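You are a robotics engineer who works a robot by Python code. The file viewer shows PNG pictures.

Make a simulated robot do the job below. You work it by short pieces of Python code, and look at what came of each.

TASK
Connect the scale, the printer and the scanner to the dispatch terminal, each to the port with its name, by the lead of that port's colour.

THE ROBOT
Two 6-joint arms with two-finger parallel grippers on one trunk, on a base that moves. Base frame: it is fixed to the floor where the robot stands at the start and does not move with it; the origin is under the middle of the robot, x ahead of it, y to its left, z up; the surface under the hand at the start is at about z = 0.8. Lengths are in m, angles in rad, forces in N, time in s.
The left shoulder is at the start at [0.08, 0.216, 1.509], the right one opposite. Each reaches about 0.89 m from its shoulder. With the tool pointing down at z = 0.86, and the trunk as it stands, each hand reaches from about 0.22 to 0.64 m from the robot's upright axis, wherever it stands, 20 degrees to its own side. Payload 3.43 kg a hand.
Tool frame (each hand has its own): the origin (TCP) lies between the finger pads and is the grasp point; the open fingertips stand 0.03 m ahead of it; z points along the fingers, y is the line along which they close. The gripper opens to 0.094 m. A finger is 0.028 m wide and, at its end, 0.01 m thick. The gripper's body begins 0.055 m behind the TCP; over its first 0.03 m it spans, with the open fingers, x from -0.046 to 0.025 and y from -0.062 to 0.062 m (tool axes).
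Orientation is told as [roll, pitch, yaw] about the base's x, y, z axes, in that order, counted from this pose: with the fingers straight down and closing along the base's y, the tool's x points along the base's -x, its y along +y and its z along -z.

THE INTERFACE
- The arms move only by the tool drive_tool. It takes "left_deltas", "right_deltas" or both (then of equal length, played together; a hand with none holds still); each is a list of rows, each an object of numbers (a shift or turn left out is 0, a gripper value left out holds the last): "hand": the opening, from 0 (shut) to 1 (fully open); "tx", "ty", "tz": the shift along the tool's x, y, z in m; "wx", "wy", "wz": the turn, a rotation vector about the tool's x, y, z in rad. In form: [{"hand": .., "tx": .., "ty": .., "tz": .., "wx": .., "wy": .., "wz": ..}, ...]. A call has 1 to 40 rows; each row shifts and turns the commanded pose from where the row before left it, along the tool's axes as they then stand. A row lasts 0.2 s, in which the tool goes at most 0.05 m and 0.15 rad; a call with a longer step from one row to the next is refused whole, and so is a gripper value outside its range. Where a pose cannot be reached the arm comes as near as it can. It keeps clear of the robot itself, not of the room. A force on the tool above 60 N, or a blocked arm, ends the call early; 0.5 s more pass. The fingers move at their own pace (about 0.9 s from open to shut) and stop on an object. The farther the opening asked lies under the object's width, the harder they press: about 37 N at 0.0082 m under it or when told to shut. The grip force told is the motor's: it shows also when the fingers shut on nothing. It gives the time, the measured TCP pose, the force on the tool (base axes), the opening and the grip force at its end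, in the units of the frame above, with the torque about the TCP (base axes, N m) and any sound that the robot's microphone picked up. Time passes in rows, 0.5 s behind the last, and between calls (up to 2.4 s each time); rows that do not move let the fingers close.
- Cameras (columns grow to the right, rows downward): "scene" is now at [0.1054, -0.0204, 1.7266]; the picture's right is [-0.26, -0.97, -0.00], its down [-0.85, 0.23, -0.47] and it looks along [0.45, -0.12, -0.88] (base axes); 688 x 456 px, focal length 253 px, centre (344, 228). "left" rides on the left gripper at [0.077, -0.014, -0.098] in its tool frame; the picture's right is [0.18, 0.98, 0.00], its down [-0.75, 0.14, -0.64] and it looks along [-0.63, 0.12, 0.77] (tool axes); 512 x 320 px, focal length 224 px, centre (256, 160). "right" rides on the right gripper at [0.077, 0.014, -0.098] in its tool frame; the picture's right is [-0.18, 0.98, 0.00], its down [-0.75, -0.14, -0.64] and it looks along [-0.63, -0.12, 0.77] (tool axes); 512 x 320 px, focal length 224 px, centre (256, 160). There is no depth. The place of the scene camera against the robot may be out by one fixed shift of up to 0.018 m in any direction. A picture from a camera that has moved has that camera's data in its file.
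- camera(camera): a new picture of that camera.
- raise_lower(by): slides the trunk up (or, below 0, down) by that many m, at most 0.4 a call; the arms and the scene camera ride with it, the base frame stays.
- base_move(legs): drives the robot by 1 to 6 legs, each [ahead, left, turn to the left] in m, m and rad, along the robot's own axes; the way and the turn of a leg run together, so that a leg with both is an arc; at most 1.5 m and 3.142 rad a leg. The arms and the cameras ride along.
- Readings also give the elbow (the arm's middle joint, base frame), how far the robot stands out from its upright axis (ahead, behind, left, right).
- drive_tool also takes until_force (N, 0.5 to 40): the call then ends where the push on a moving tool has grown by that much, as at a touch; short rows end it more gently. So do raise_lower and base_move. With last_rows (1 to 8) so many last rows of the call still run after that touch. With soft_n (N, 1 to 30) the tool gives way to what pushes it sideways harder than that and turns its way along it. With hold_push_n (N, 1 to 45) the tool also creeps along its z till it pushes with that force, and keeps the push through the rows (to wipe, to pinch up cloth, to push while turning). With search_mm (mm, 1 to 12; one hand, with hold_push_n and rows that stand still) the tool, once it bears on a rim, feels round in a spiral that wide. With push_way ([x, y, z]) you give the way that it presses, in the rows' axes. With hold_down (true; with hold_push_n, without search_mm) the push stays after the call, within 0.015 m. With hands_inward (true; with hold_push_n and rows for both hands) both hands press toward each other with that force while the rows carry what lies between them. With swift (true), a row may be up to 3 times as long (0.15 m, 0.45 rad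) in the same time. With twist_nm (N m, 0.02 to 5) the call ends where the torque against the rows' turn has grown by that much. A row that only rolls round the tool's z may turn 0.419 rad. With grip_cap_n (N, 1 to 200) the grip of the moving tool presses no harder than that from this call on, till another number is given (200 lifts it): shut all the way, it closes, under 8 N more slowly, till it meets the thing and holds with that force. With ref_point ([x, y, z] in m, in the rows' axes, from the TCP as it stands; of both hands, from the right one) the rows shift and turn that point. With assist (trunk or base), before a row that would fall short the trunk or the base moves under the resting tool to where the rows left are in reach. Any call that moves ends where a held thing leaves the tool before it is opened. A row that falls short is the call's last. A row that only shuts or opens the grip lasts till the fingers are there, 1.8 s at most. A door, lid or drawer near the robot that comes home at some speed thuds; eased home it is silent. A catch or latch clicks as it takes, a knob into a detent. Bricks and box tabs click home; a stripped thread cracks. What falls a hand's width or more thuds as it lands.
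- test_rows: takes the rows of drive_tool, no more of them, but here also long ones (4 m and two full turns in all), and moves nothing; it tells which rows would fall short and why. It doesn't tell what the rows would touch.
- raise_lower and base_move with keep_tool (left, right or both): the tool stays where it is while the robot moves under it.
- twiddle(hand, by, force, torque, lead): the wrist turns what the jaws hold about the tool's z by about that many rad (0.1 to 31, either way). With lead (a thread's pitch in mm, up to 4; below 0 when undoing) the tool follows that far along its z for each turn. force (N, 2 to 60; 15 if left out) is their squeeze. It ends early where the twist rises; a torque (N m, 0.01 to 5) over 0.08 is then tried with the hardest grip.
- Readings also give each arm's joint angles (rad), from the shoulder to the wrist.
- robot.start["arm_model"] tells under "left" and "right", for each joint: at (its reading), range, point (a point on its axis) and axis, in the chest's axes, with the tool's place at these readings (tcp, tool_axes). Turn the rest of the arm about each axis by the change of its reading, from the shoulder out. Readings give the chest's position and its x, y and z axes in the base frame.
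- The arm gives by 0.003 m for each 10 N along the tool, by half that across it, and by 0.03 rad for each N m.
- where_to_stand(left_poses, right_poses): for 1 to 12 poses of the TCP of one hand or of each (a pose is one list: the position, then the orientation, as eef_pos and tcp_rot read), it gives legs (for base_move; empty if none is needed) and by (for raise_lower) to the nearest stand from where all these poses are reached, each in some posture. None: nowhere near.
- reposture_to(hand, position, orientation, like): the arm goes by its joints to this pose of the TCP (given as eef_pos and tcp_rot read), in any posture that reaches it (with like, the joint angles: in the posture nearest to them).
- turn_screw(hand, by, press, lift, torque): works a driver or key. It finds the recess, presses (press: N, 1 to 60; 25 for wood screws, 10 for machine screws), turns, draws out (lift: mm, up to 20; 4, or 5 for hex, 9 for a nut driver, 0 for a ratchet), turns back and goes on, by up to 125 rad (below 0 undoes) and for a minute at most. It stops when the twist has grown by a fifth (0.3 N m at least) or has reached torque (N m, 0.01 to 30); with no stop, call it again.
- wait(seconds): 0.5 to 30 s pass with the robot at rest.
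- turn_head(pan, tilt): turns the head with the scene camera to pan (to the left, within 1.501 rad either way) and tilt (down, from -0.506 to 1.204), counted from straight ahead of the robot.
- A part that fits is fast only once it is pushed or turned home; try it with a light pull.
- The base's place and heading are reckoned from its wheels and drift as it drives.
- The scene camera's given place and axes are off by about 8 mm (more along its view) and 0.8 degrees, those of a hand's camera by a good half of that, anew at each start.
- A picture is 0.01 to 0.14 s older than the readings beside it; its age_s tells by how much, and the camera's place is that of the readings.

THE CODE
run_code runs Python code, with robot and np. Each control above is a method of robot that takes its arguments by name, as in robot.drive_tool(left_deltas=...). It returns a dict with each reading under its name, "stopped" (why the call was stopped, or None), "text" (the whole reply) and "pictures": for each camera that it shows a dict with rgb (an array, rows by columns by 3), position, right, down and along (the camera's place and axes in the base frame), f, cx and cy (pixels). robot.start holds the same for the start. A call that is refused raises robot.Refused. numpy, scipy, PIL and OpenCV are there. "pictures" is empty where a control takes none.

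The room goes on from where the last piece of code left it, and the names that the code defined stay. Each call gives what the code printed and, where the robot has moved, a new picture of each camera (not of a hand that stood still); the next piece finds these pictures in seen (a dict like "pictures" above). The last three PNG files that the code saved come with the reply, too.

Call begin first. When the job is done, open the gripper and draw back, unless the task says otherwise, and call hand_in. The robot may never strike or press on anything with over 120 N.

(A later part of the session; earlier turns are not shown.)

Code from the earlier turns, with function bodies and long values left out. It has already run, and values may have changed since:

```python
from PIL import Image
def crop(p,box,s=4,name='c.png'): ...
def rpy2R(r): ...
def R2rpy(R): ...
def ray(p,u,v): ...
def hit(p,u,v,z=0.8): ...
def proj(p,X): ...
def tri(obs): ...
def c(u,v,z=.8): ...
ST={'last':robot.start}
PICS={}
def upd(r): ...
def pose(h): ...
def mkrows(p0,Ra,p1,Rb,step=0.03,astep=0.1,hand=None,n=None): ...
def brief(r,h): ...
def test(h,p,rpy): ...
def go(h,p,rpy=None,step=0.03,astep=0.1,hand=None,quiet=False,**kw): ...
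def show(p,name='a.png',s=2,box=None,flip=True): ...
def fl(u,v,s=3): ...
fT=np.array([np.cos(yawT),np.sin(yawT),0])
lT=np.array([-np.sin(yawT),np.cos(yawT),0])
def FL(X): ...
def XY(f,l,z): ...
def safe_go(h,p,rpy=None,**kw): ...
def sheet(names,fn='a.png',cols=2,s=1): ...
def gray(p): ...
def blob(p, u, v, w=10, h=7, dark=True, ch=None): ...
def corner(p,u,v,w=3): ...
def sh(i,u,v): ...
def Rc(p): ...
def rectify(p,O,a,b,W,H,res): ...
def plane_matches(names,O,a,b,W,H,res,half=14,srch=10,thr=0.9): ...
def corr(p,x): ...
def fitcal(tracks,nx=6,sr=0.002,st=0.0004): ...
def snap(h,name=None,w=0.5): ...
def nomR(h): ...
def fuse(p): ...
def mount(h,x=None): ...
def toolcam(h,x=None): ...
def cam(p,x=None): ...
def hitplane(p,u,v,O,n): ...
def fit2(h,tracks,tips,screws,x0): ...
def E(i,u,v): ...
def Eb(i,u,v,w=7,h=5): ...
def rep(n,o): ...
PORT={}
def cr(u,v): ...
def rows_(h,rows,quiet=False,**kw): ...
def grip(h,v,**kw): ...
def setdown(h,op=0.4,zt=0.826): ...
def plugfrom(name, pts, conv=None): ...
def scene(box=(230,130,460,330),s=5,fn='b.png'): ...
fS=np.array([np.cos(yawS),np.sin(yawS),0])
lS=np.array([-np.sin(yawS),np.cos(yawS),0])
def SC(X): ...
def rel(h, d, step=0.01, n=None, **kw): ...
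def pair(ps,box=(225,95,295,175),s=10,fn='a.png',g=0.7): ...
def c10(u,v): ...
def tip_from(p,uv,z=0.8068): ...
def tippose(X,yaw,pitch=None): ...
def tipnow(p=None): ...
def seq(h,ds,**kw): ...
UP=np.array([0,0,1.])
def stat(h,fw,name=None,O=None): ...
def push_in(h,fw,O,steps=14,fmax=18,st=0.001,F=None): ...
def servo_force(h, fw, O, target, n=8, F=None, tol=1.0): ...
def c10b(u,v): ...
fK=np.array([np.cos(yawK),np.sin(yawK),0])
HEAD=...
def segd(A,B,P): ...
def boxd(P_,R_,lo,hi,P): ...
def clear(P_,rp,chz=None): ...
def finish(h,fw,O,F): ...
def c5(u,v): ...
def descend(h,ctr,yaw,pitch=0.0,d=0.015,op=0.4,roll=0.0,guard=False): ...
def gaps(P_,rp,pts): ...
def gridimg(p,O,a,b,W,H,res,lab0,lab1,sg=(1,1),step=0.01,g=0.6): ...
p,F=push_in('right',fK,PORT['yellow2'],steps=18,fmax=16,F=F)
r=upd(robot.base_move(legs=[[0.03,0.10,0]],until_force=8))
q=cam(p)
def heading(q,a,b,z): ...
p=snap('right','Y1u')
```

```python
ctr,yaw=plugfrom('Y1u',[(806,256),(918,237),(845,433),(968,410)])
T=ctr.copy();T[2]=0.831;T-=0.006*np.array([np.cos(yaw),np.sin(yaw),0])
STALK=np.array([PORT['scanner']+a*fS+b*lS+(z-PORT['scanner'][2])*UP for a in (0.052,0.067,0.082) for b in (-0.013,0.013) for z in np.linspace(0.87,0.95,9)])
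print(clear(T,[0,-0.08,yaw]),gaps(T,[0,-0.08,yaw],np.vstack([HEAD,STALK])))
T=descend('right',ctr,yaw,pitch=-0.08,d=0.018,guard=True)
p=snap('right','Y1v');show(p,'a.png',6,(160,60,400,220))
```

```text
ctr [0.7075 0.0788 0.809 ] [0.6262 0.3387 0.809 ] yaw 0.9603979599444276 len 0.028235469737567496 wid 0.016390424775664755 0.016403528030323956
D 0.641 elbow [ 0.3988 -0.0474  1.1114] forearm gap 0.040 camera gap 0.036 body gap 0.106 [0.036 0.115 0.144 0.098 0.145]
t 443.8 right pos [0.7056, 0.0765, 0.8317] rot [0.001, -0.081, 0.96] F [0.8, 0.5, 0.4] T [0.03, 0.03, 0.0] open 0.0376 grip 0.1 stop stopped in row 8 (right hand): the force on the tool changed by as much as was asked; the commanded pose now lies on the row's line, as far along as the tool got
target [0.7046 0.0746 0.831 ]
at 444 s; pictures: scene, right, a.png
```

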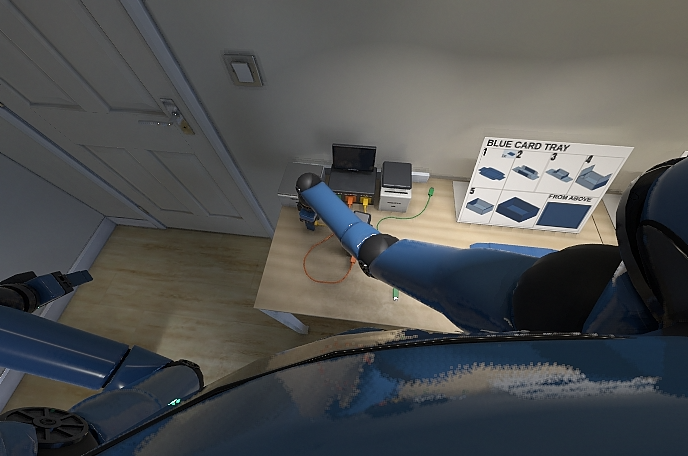

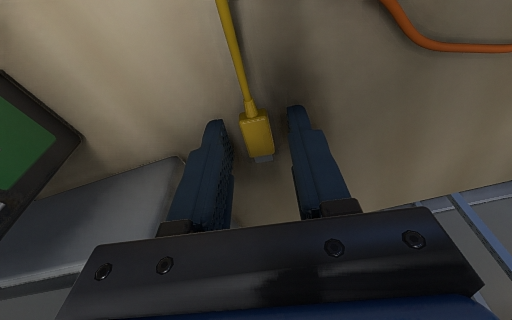

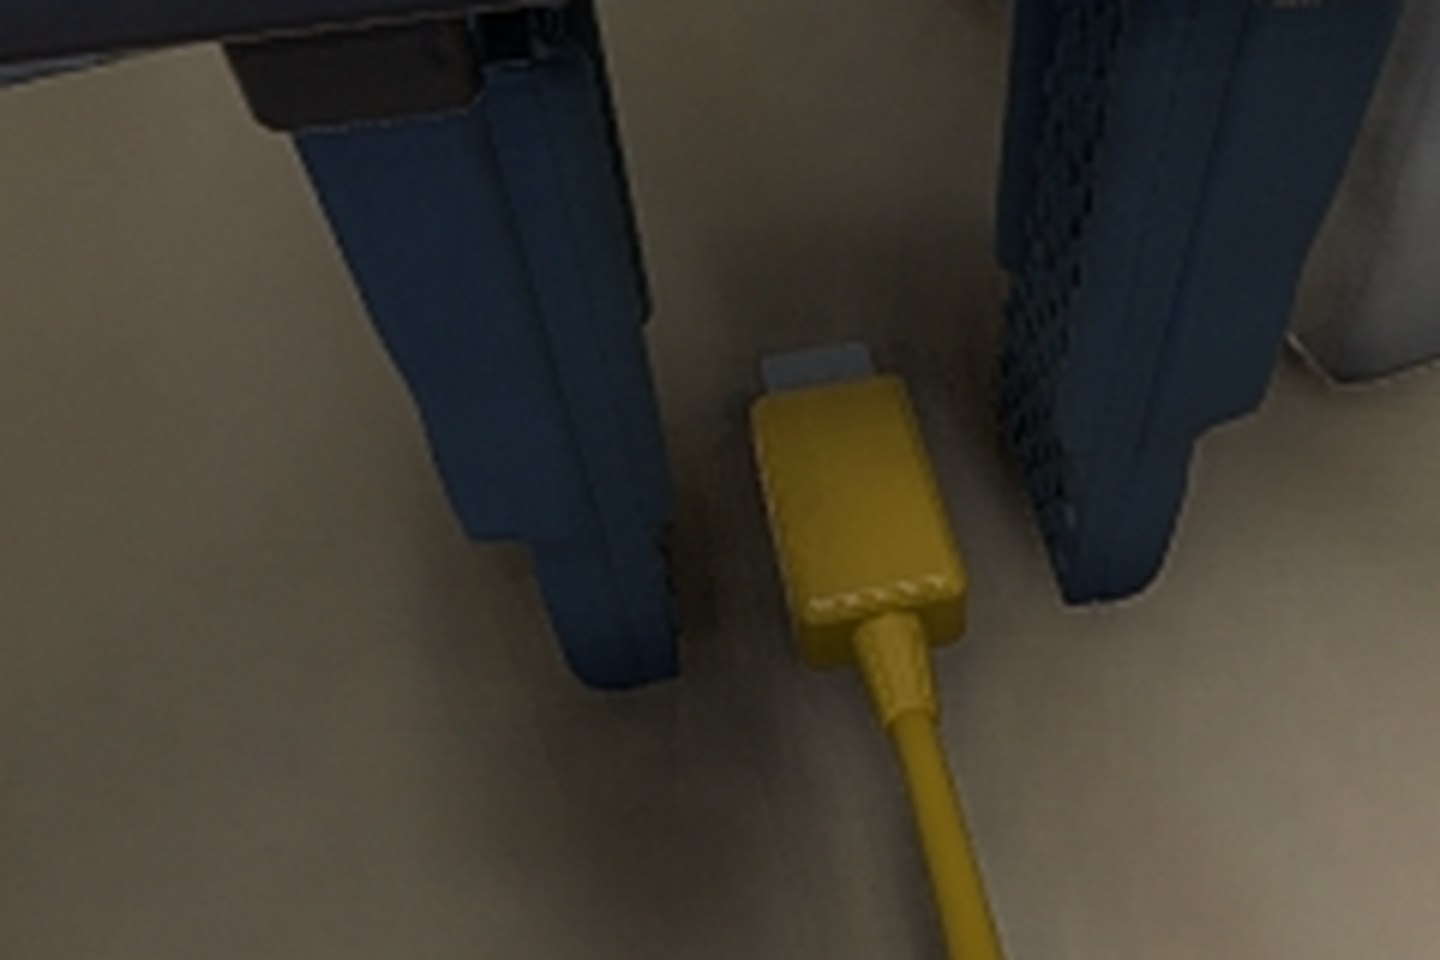

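```python
fw=np.array([np.cos(yaw),np.sin(yaw),0])
seq('right',[0.001*UP,-0.002*fw,-0.0004*UP])
grip('right',0.0,grip_cap_n=200)
pa=snap('right','Y1w')
rel('right',[0,0,0.04])
pb=snap('right','Y1x')
pair([pa,pb],box=(225,105,295,185))
```

```text
t 445.2 right pos [0.7056, 0.0748, 0.8327] rot [0.001, -0.081, 0.96] F [-0.5, 0.1, 0.1] T [-0.01, 0.0, 0.01] open 0.0377 grip 0.1 stop None
t 446.2 right pos [0.706, 0.0753, 0.8328] rot [-0.002, -0.073, 0.96] F [0.4, -0.6, -0.2] T [-0.03, -0.01, -0.03] open 0.0158 grip 37.4 stop None
t 448.0 right pos [0.7044, 0.0747, 0.8737] rot [-0.002, -0.074, 0.96] F [-0.5, 0.8, -0.2] T [-0.02, 0.02, 0.03] open 0.0158 grip 37.2 stop None
at 448 s; pictures: scene, right, a.png
```

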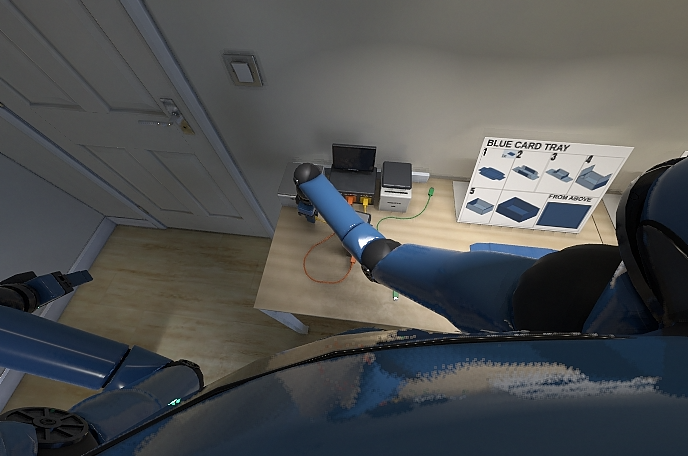

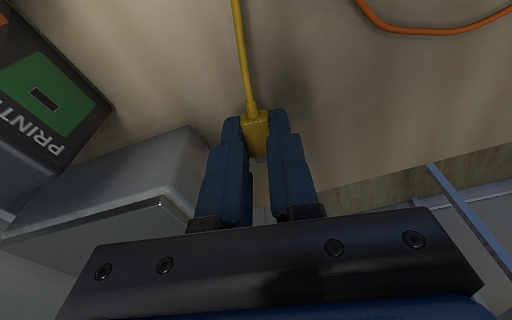

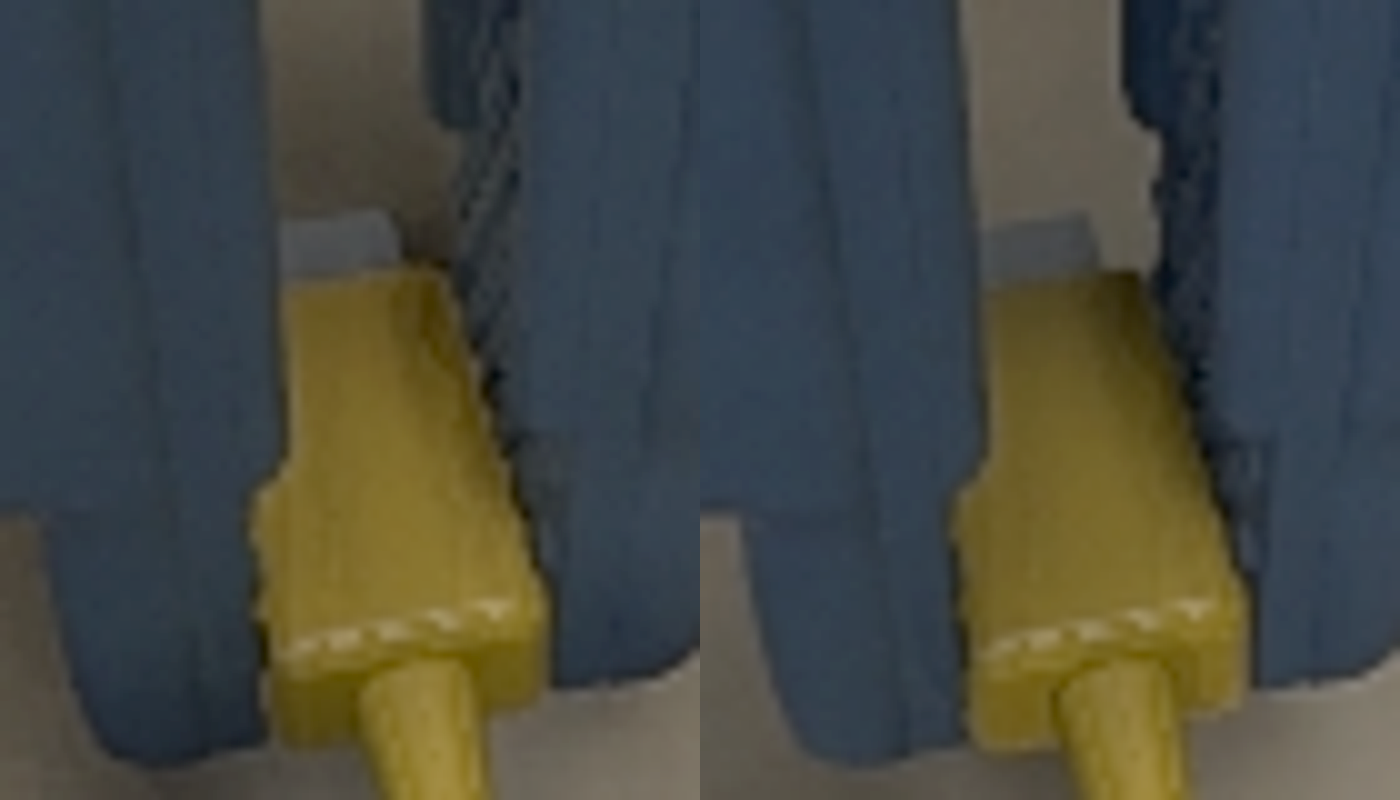

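```python
TIP=tip_from(PICS['Y1w'],c10b(303,220));PITCH=-0.077
r=upd(robot.raise_lower(by=-0.065,keep_tool='right'));print(r['chest position'],r['stopped'])
yawC=-0.44;fC=np.array([np.cos(yawC),np.sin(yawC),0]);lC=np.cross(UP,fC)
for P,rp in [(XY(0.60,0.40,0.875),[0,PITCH,0.3]),tippose(PORT['scale']-0.06*fC,yawC)]:
    print(clear(P,rp),gaps(P,rp,HEAD))
    if safe_go('right',P,rp,step=0.008,astep=0.08) is None: break
P,rp=tippose(PORT['scale']+0.012*fC,yawC);print('seated',clear(P,rp))
p=snap('right','C_0');show(p,'a.png',3);scene();print(ST['last']['right_mean force'])
```

```text
tip in tool [-0.0267 -0.0003  0.0306] rpy [-0.0018 -0.074   0.9599]
[0.1295, 0.1001, 1.3492] None
D 0.609 elbow [ 0.4056 -0.011   1.061 ] forearm gap 0.064 camera gap 0.124 body gap 0.145 [0.124 0.153 0.19  0.149 0.177]
t 452.4 right pos [0.7066, 0.1452, 0.875] rot [0.001, -0.077, 0.306] F [0.7, 0.2, 0.2] T [-0.02, -0.02, 0.02] open 0.0158 grip 36.6 stop None
D 0.621 elbow [0.4112 0.0002 1.0692] forearm gap 0.073 camera gap 0.206 body gap 0.163 [0.206 0.168 0.195 0.174 0.184]
t 454.7 right pos [0.7062, 0.1542, 0.8705] rot [0.0, -0.077, -0.441] F [0.3, 0.5, -0.3] T [-0.02, 0.01, -0.01] open 0.0158 grip 37.4 stop None
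seated D 0.661 elbow [ 0.4644 -0.001   1.1162] forearm gap 0.083 camera gap 0.207 body gap 0.173
[0.08, -0.04, -0.34]
at 455 s; pictures: scene, right, left, a.png, b.png
```

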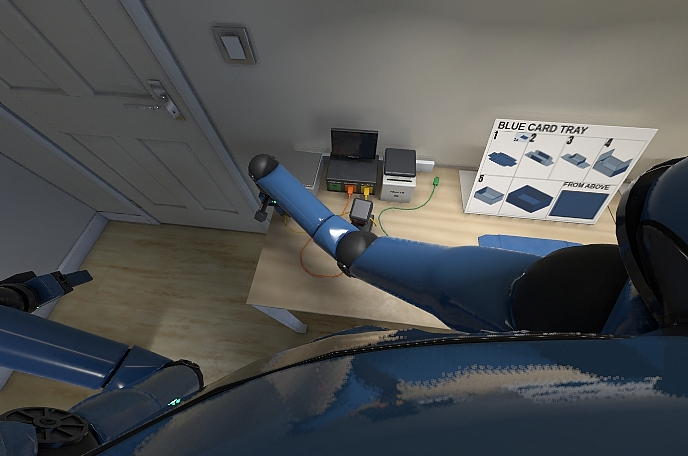

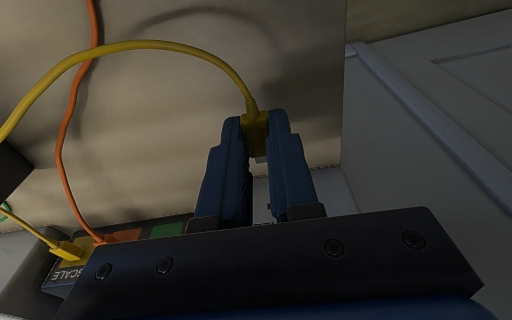

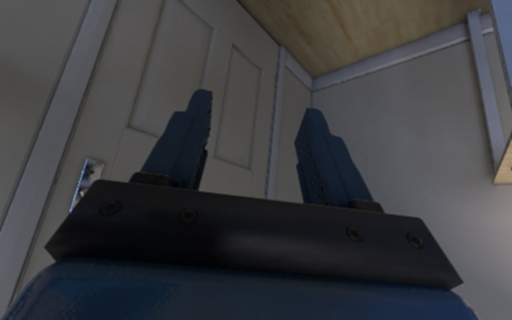

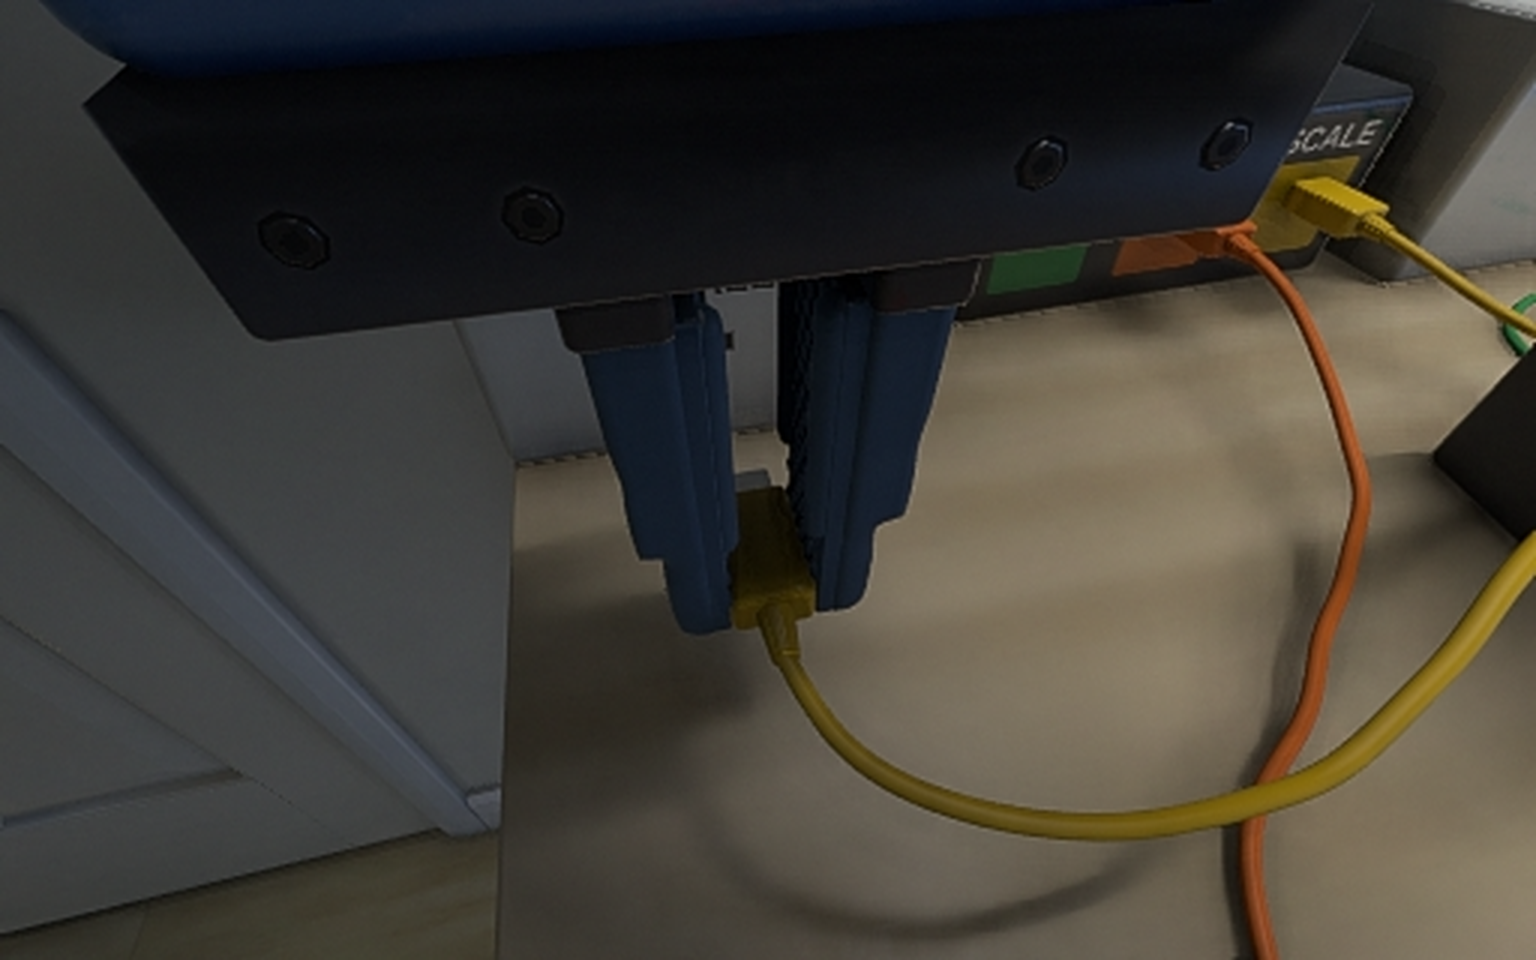

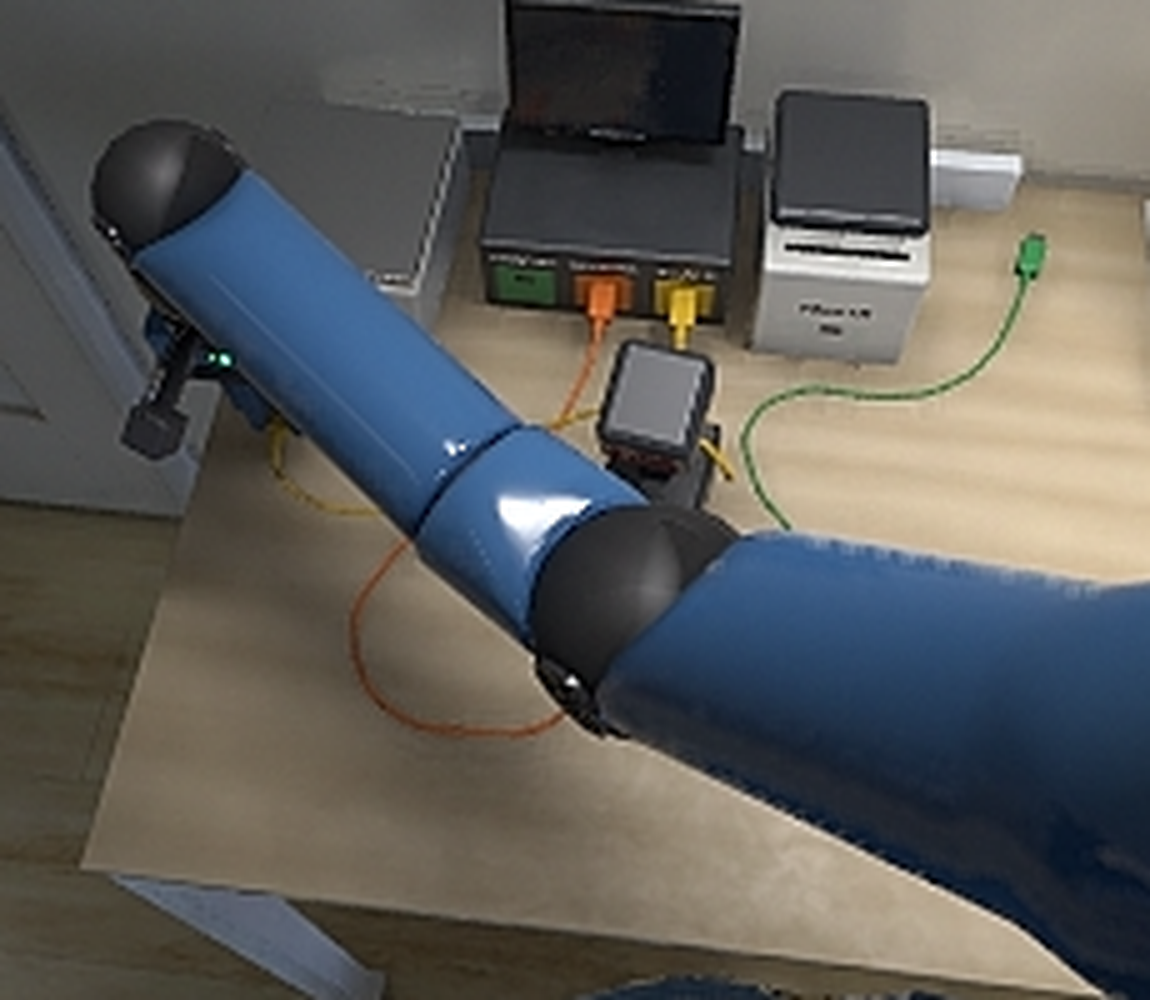

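```python
q=cam(PICS['C_0'])
def edgefit(p,A,B,z,w=0.006,sign=1):
    # fit a straight edge near the line A-B on the plane z
    a=(B-A)/np.linalg.norm(B-A);b=np.cross(UP,a);res=0.00025;Wd=int(np.linalg.norm(B-A)/res);H=int(2*w/res)
    O=A-b*w;O[2]=z
    im,_,_=rectify(p,O,a,b,Wd,H,res);return im
heading(q,fl(520,463),fl(778,430),0.8)
heading(q,fl(960,322),fl(1300,267),0.8)
q1=cam(PICS['B1'])
I1=gridimg(q1,XY(0.72,0.49,0.8945),-lT,-fT,850,350,0.0002,0.49,0.72,(-1,-1))
I2=gridimg(q1,XY(0.76,0.30,0.882),-lT,-fT,850,350,0.0002,0.30,0.76,(-1,-1))
I3=gridimg(cam(PICS['Y1x']),XY(0.72,0.49,0.8945),-lT,-fT,850,350,0.0002,0.49,0.72,(-1,-1))
Image.fromarray(np.vstack([I1,I2,I3])).save('a.png')
```

```text
heading -0.4667068180401406 [0.6928 0.47   0.8   ] [0.6856 0.3819 0.8   ]
heading -0.3922313859051721 [0.7307 0.2916 0.8   ] [0.7295 0.1256 0.8   ]
at 455 s; pictures: a.png
```

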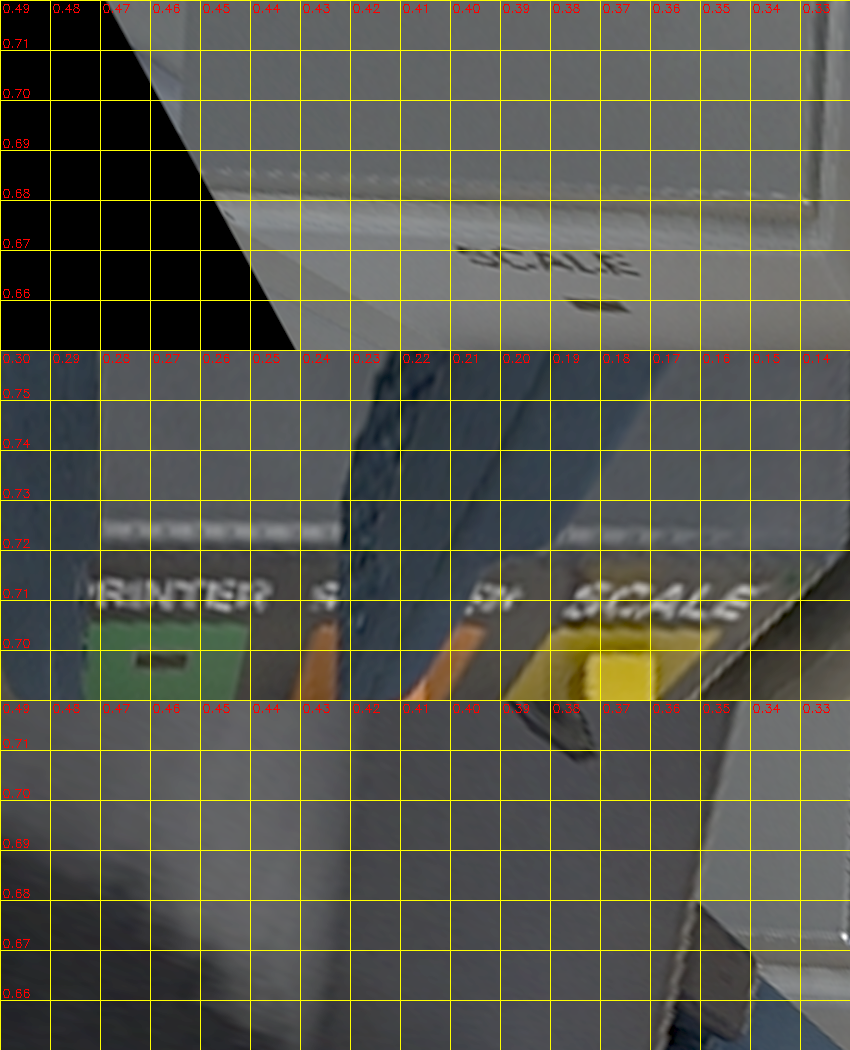

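```python
yawC=-0.445;fC=np.array([np.cos(yawC),np.sin(yawC),0]);lC=np.cross(UP,fC)
PORT['scale2']=PORT['scale']+0.001*fC-0.0022*UP
P,rp=tippose(PORT['scale2']-0.008*fC-0.0035*UP,yawC)
r=safe_go('right',P,rp,step=0.006,until_force=2.5)
p,F=stat('right',fC,'CT0',PORT['scale2'])
r=rel('right',fC*0.013,step=0.001,until_force=2)
p,F=stat('right',fC,'CT1',PORT['scale2'])
pair([PICS['Y1x'],p],box=(245,148,280,188),s=20,g=0.5)
```

```text
t 457.8 right pos [0.7552, 0.1314, 0.8634] rot [0.0, -0.074, -0.447] F [-0.4, -0.5, -1.0] T [-0.01, 0.02, 0.01] open 0.0158 grip 36.8 stop None
tip (in,left,up) mm [-8.  -0.7 -4.1] F (fw,left,up) [ 0.   0.4 -0.2] T [0.02, 0.02, 0.01] | other [-0.29, 0.14, -0.18]
t 461.0 right pos [0.7644, 0.1268, 0.8655] rot [0.001, -0.079, -0.448] F [-0.7, -0.1, 2.4] T [-0.03, -0.07, 0.0] open 0.0158 grip 37.1 stop stopped in row 11 (right hand): the force on the tool changed by as much as was asked; the commanded pose now lies on the row's line, as far along as the tool got
tip (in,left,up) mm [ 2.4 -0.1 -2.1] F (fw,left,up) [-0.7  0.1  2.2] T [-0.03, -0.04, 0.01] | other [0.15, -0.19, -0.35]
at 461 s; pictures: scene, right, a.png
```

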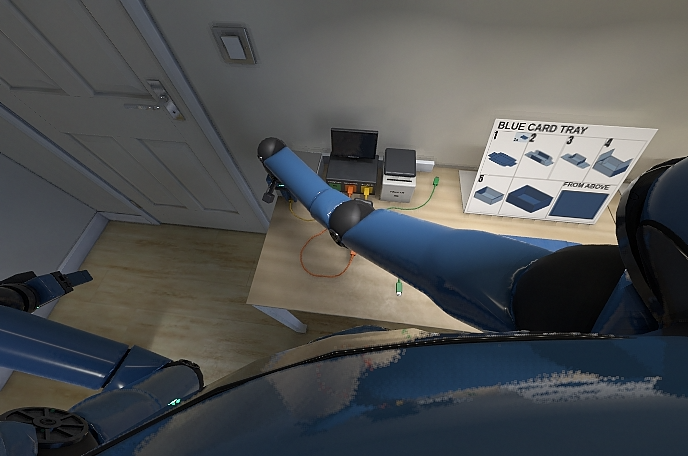

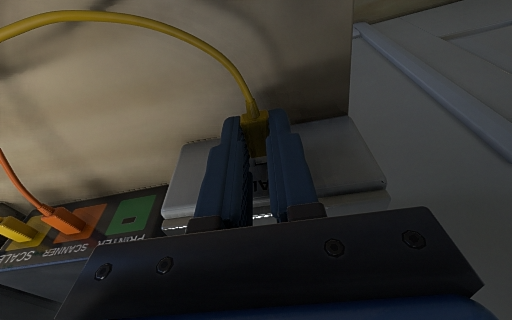

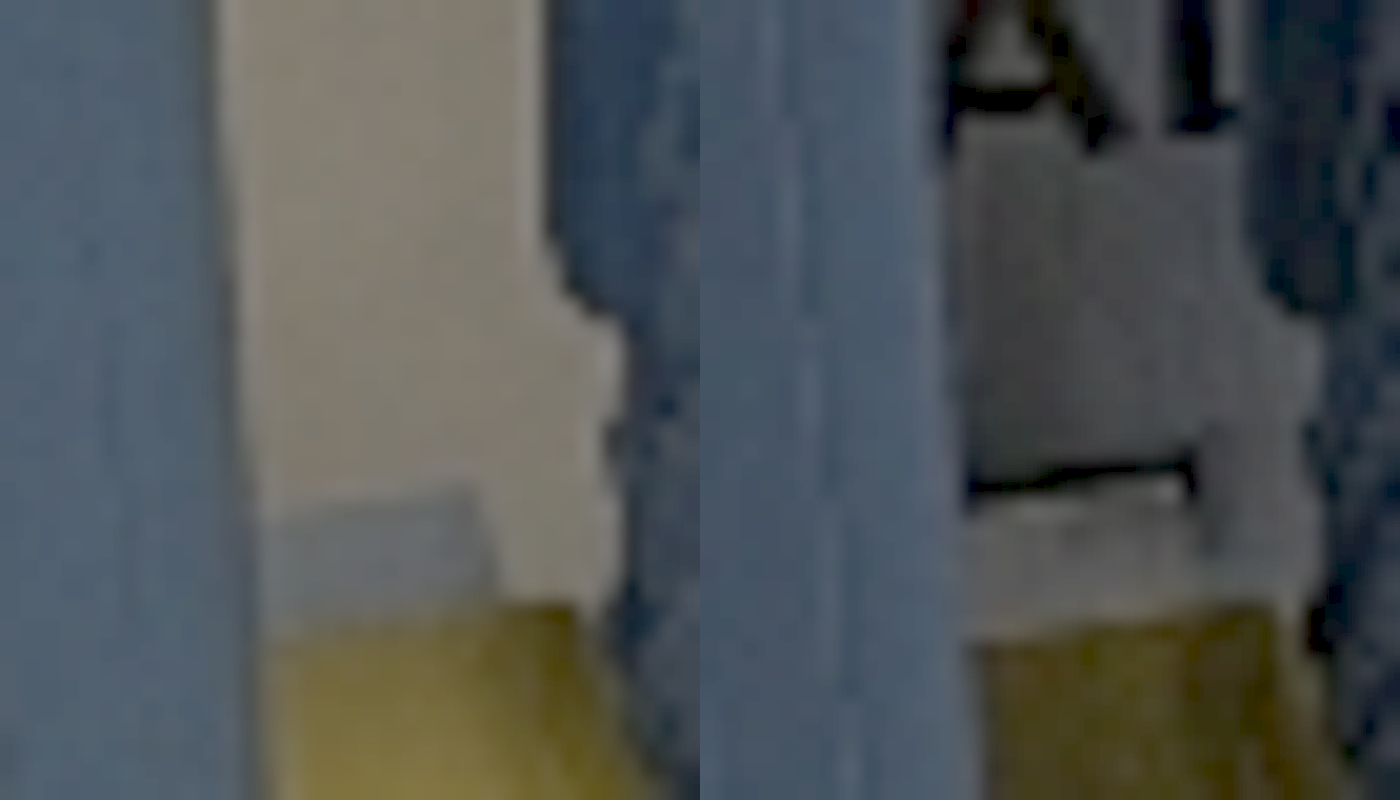

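```python
p,F=push_in('right',fC,PORT['scale2'],steps=22,fmax=16,F=F)
PICS['CT3']=p
pair([PICS['CT1'],p],box=(235,110,290,205),s=10,g=0.5)
```

```text
tip (in,left,up) mm [ 2.4 -0.  -2.1] F (fw,left,up) [-0.6  0.3  2.7] T [-0.03, -0.09, 0.0] | other [-0.04, -0.27, 0.13]
tip (in,left,up) mm [ 3.  -0.2 -1.3] F (fw,left,up) [-2.1 -0.2  2.9] T [-0.02, -0.04, 0.0] | other [-0.09, 0.0, 0.36]
tip (in,left,up) mm [ 3.5  0.6 -1.8] F (fw,left,up) [-3.   0.1  3. ] T [0.02, 0.03, -0.02] | other [0.18, 0.35, 0.19]
tip (in,left,up) mm [ 4.6  0.1 -1. ] F (fw,left,up) [-3.6  0.5  1.7] T [0.07, 0.03, 0.02] | other [-0.12, -0.11, 0.06]
tip (in,left,up) mm [ 4.7  0.2 -1. ] F (fw,left,up) [-3.5  0.9 -0.1] T [0.08, 0.06, 0.05] | other [0.01, 0.0, 0.14]
tip (in,left,up) mm [ 4.3 -0.1 -1. ] F (fw,left,up) [-5.2  0.5 -0.6] T [0.1, 0.12, 0.06] | other [0.15, -0.12, 0.08]
tip (in,left,up) mm [ 5.8 -0.1 -1.5] F (fw,left,up) [-5.7 -0.   0. ] T [0.05, 0.11, 0.05] | other [0.36, -0.44, 0.0]
tip (in,left,up) mm [ 5.8 -0.  -1.7] F (fw,left,up) [-6.7  0.6  0.2] T [0.08, 0.11, 0.01] | other [0.14, -0.04, 0.01]
tip (in,left,up) mm [ 5.9 -0.1 -1.7] F (fw,left,up) [-7.5  0.9  0.8] T [0.08, 0.19, 0.03] | other [-0.21, 0.06, 0.47]
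tip (in,left,up) mm [ 6.6 -0.6 -1. ] F (fw,left,up) [-8.3 -0.8  0.5] T [0.05, 0.22, -0.03] | other [0.05, 0.05, -0.16]
tip (in,left,up) mm [ 6.3 -0.2 -1.3] F (fw,left,up) [-10.1  -0.8   1. ] T [0.07, 0.22, 0.01] | other [-0.13, 0.14, -0.11]
tip (in,left,up) mm [ 7.4  0.5 -1.5] F (fw,left,up) [-12.   -0.9   0.9] T [0.1, 0.27, -0.03] | other [-0.04, 0.14, -0.47]
heard snap
tip (in,left,up) mm [11.  -0.4 -1.5] F (fw,left,up) [-8.2  0.2 -0.1] T [0.09, 0.18, 0.01] | other [0.02, 0.5, 0.07]
tip (in,left,up) mm [11.  -0.4 -1.5] F (fw,left,up) [-8.   0.5 -0.1] T [0.13, 0.18, 0.03] | other [0.17, -0.49, -0.21]
tip (in,left,up) mm [11.3 -0.5 -1.5] F (fw,left,up) [-11.2   1.4  -1.8] T [0.16, 0.27, 0.08] | other [-0.08, 0.54, 0.03]
tip (in,left,up) mm [11.3 -0.6 -1.5] F (fw,left,up) [-11.1   1.7  -1.7] T [0.16, 0.28, 0.08] | other [-0.06, -0.09, 0.43]
tip (in,left,up) mm [11.4 -0.3 -0.7] F (fw,left,up) [-12.8  -1.    1.2] T [0.1, 0.26, 0.05] | other [0.1, -0.38, -0.01]
tip (in,left,up) mm [11.4 -0.4 -0.6] F (fw,left,up) [-14.2  -1.9   1.8] T [0.05, 0.29, 0.06] | other [0.02, -0.12, 0.02]
tip (in,left,up) mm [11.4 -0.3 -0.6] F (fw,left,up) [-16.1   0.2  -0.2] T [0.18, 0.34, 0.1] | other [-0.19, 0.17, 0.01]
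at 479 s; pictures: scene, right, a.png
```

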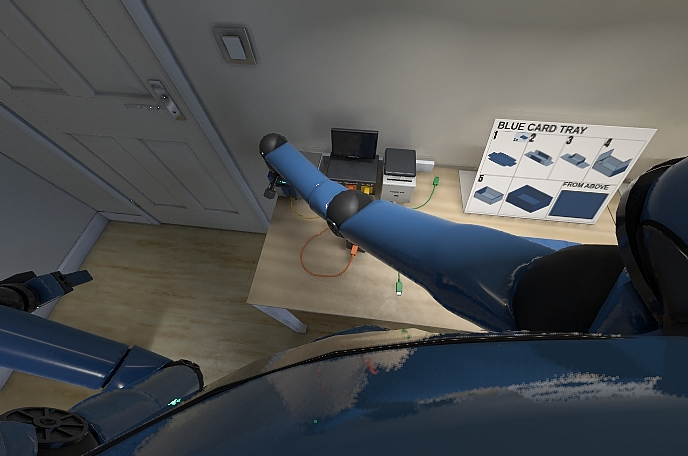

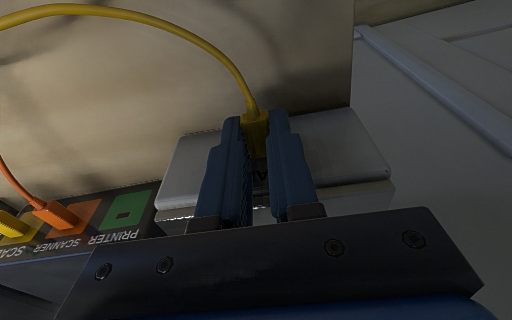

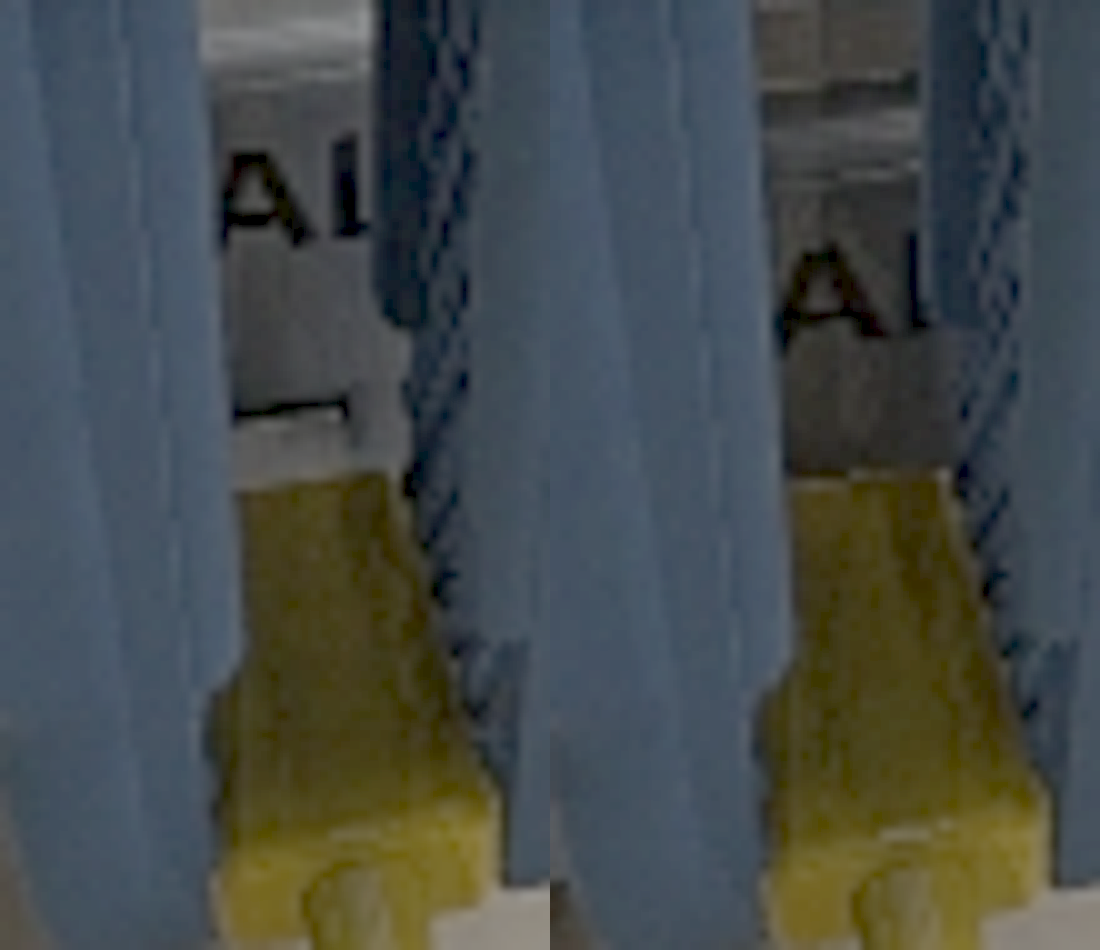

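```python
finish('right',fC,PORT['scale2'],F)
rel('right',-0.02*fC+0.05*UP,step=0.01,until_force=3)
p=snap('right','CT4');show(p,'a.png',6,(160,60,400,220))
```

```text
-- light pull
tip (in,left,up) mm [11.2 -0.4 -1.1] F (fw,left,up) [-13.    1.4  -1.3] T [0.15, 0.25, 0.1] | other [0.09, -0.11, -0.32]
tip (in,left,up) mm [11.8 -0.4 -1.3] F (fw,left,up) [-10.7  -0.2  -1.4] T [0.13, 0.27, 0.11] | other [0.02, -0.22, 0.36]
tip (in,left,up) mm [11.1 -0.3 -1.1] F (fw,left,up) [-7.1 -1.5  0. ] T [0.03, 0.17, 0.07] | other [-0.07, 0.11, 0.22]
tip (in,left,up) mm [11.6  0.1 -0.3] F (fw,left,up) [-2.6 -0.9  1.1] T [-0.04, 0.08, 0.09] | other [0.08, 0.27, 0.1]
tip (in,left,up) mm [11.3 -0.4 -1.2] F (fw,left,up) [-0.4  1.9 -1.6] T [0.07, 0.05, 0.11] | other [-0.35, -0.06, -0.21]
tip (in,left,up) mm [11.2 -0.3 -1.2] F (fw,left,up) [-0.9  0.5 -1.7] T [0.05, 0.02, 0.08] | other [0.49, 0.26, 0.02]
tip (in,left,up) mm [11.7 -0.9 -1.1] F (fw,left,up) [ 1.7  0.4 -1.4] T [0.01, 0.0, 0.04] | other [-0.16, -0.09, 0.14]
-- press
tip (in,left,up) mm [11.7 -0.9 -1.2] F (fw,left,up) [-0.1 -0.8  0.9] T [0.0, -0.01, 0.05] | other [0.22, 0.04, 0.09]
tip (in,left,up) mm [11.6 -0.6 -0.8] F (fw,left,up) [-2.2 -1.3  1.1] T [-0.02, 0.06, 0.0] | other [-0.23, 0.15, -0.28]
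tip (in,left,up) mm [11.4 -0.  -0.4] F (fw,left,up) [-6.  -0.4 -0.9] T [0.06, 0.15, 0.06] | other [-0.1, -0.08, -0.14]
tip (in,left,up) mm [11.5  0.  -0.4] F (fw,left,up) [-7.6 -0.7 -0.6] T [0.04, 0.21, 0.06] | other [0.08, 0.05, 0.17]
tip (in,left,up) mm [11.  -0.1 -1.2] F (fw,left,up) [-12.4  -0.2   1.4] T [0.08, 0.23, 0.05] | other [-0.24, 0.03, -0.14]
-- ease
tip (in,left,up) mm [11.5 -0.3 -0.3] F (fw,left,up) [-8.4  1.   0.7] T [0.06, 0.12, 0.05] | other [-0.03, -0.23, 0.11]
tip (in,left,up) mm [11.2 -0.7 -1. ] F (fw,left,up) [-4.4  0.5  0.7] T [0.06, 0.07, 0.08] | other [0.18, 0.01, 0.17]
tip (in,left,up) mm [11.2 -0.7 -0.9] F (fw,left,up) [-4.   0.5 -0.8] T [0.05, 0.11, 0.05] | other [-0.08, 0.2, -0.02]
tip (in,left,up) mm [11.2 -0.7 -0.9] F (fw,left,up) [-2.3  1.6 -1.2] T [0.05, 0.06, 0.06] | other [-0.17, 0.25, 0.51]
tip (in,left,up) mm [11.3  0.1 -0.8] F (fw,left,up) [-3.1 -1.   0.4] T [0.01, 0.06, -0.01] | other [0.36, 0.12, -0.08]
t 495.5 right pos [0.7735, 0.1229, 0.866] rot [0.0, -0.078, -0.451] F [-0.2, -0.4, 0.0] T [0.02, 0.02, 0.0] open 0.0329 grip 0.0 stop None
t 496.6 right pos [0.7689, 0.1242, 0.8791] rot [0.0, -0.078, -0.451] F [1.1, -0.4, 0.5] T [0.05, 0.02, -0.01] open 0.0329 grip 0.0 stop None
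t 499.1 right pos [0.7509, 0.1316, 0.928] rot [0.001, -0.078, -0.451] F [-0.2, -0.2, -0.7] T [-0.01, 0.0, -0.05] open 0.0329 grip 0.0 stop None
at 500 s; pictures: scene, right, a.png
```

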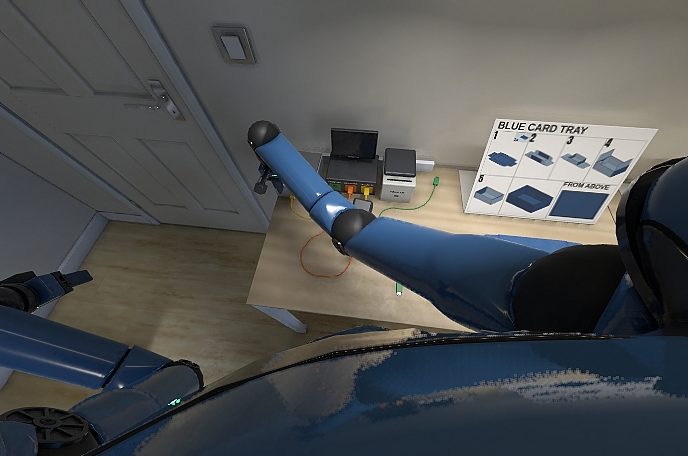

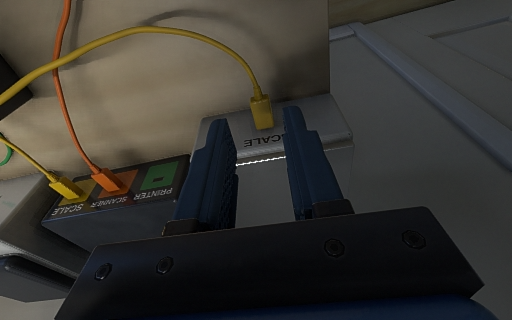

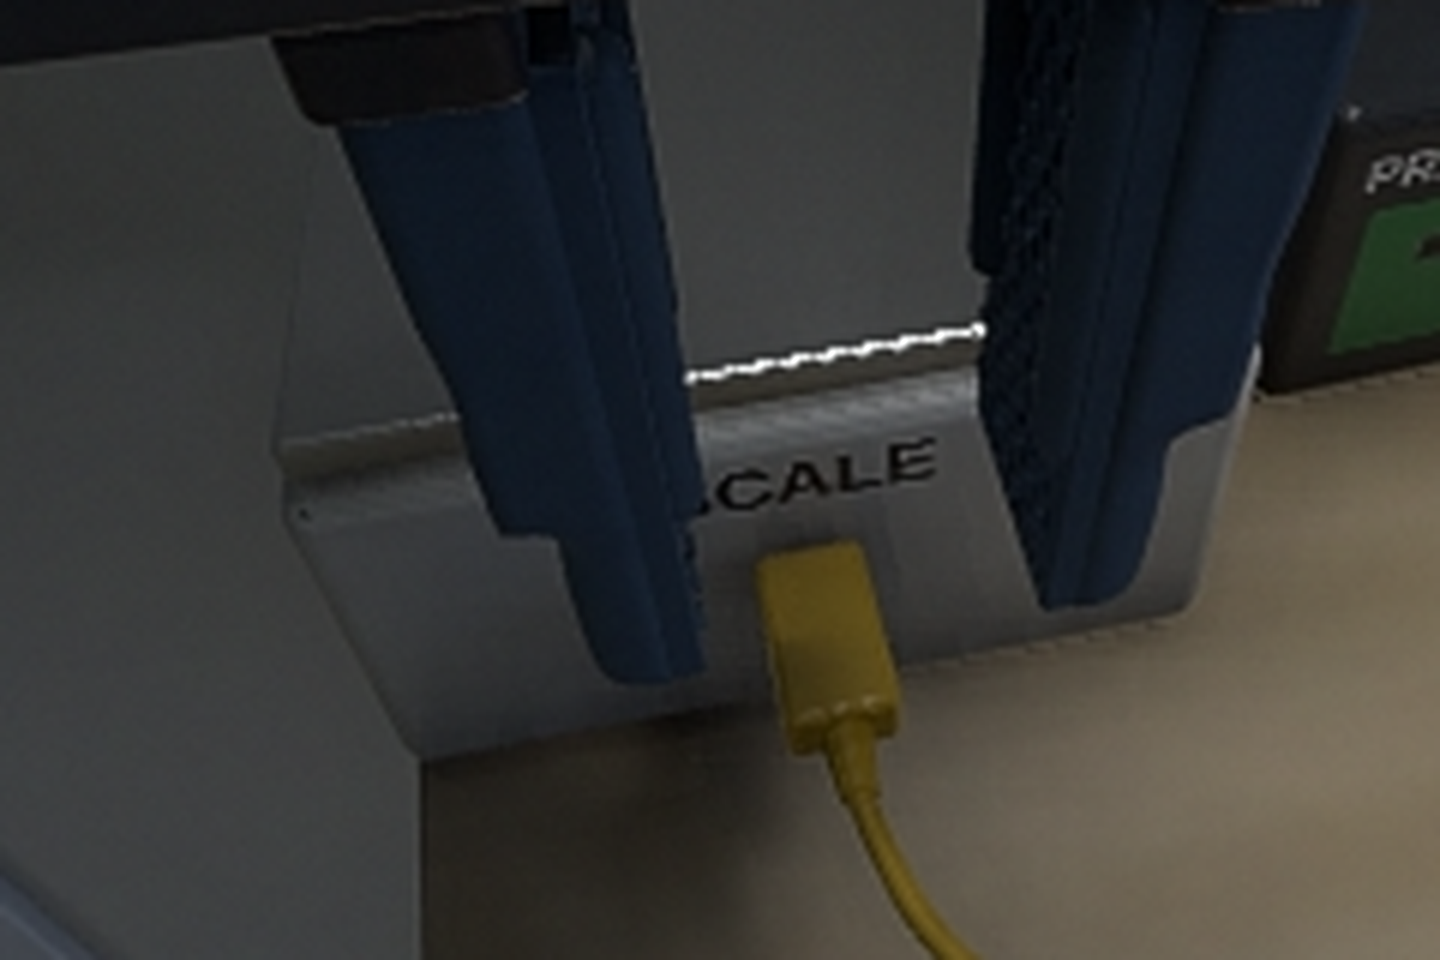

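```python
safe_go('right',XY(0.645,0.38,0.965),[0,-0.2,-0.42],step=0.02)
r=upd(robot.raise_lower(by=0.09,keep_tool='right'));print(r['chest position'],r['stopped'])
for P,rp in [(XY(0.675,0.27,0.975),[0,-0.1,-0.39]),(XY(0.675,0.15,0.975),[0,-0.1,-0.39]),(XY(0.67,0.03,0.97),[0,-0.2,-0.39]),(XY(0.55,-0.02,0.93),[0,-0.25,-0.39])]:
    print(clear(P,rp),gaps(P,rp,HEAD))
    if safe_go('right',P,rp,step=0.025) is None: break
    print(ST['last']['right_elbow'])
scene(box=(230,130,480,330));
```

```text
t 500.6 right pos [0.7413, 0.1099, 0.9667] rot [0.005, -0.203, -0.418] F [0.6, 0.2, 0.7] T [0.01, 0.01, 0.0] open 0.0329 grip 0.0 stop None
[0.1292, 0.1, 1.4371] None
D 0.575 elbow [ 0.3968 -0.0702  1.1287] forearm gap 0.116 camera gap 0.099 body gap 0.069 [0.099 0.075 0.111 0.104 0.085]
t 504.2 right pos [0.7265, -0.0016, 0.9759] rot [0.005, -0.099, -0.392] F [-0.6, 0.0, -0.3] T [-0.01, 0.0, 0.01] open 0.0329 grip 0.1 stop None
[0.398, -0.0718, 1.13]
D 0.523 elbow [ 0.3486 -0.1126  1.1011] forearm gap 0.109 camera gap 0.064 body gap 0.062 [0.064 0.067 0.096 0.095 0.069]
t 505.8 right pos [0.6818, -0.1194, 0.9771] rot [-0.002, -0.1, -0.388] F [-0.1, -0.2, -0.7] T [0.03, 0.04, 0.02] open 0.0329 grip 0.0 stop None
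[0.3533, -0.1121, 1.1029]
D 0.478 elbow [ 0.2913 -0.1353  1.0831] forearm gap 0.145 camera gap 0.087 body gap 0.080 [0.08  0.087 0.124 0.107 0.101]
t 507.2 right pos [0.6326, -0.2228, 0.9684] rot [-0.001, -0.201, -0.386] F [0.4, 0.3, -0.5] T [0.0, -0.02, -0.02] open 0.0329 grip 0.0 stop None
[0.2958, -0.1367, 1.0825]
D 0.407 elbow [ 0.1548 -0.0955  1.0785] forearm gap 0.168 camera gap 0.137 body gap 0.106 [0.128 0.11  0.133 0.129 0.123]
t 509.0 right pos [0.5025, -0.2203, 0.9296] rot [-0.001, -0.249, -0.393] F [0.6, 0.1, 0.5] T [0.0, -0.04, 0.01] open 0.0329 grip 0.1 stop None
[0.156, -0.1004, 1.0771]
at 509 s; pictures: scene, right, left, b.png
```

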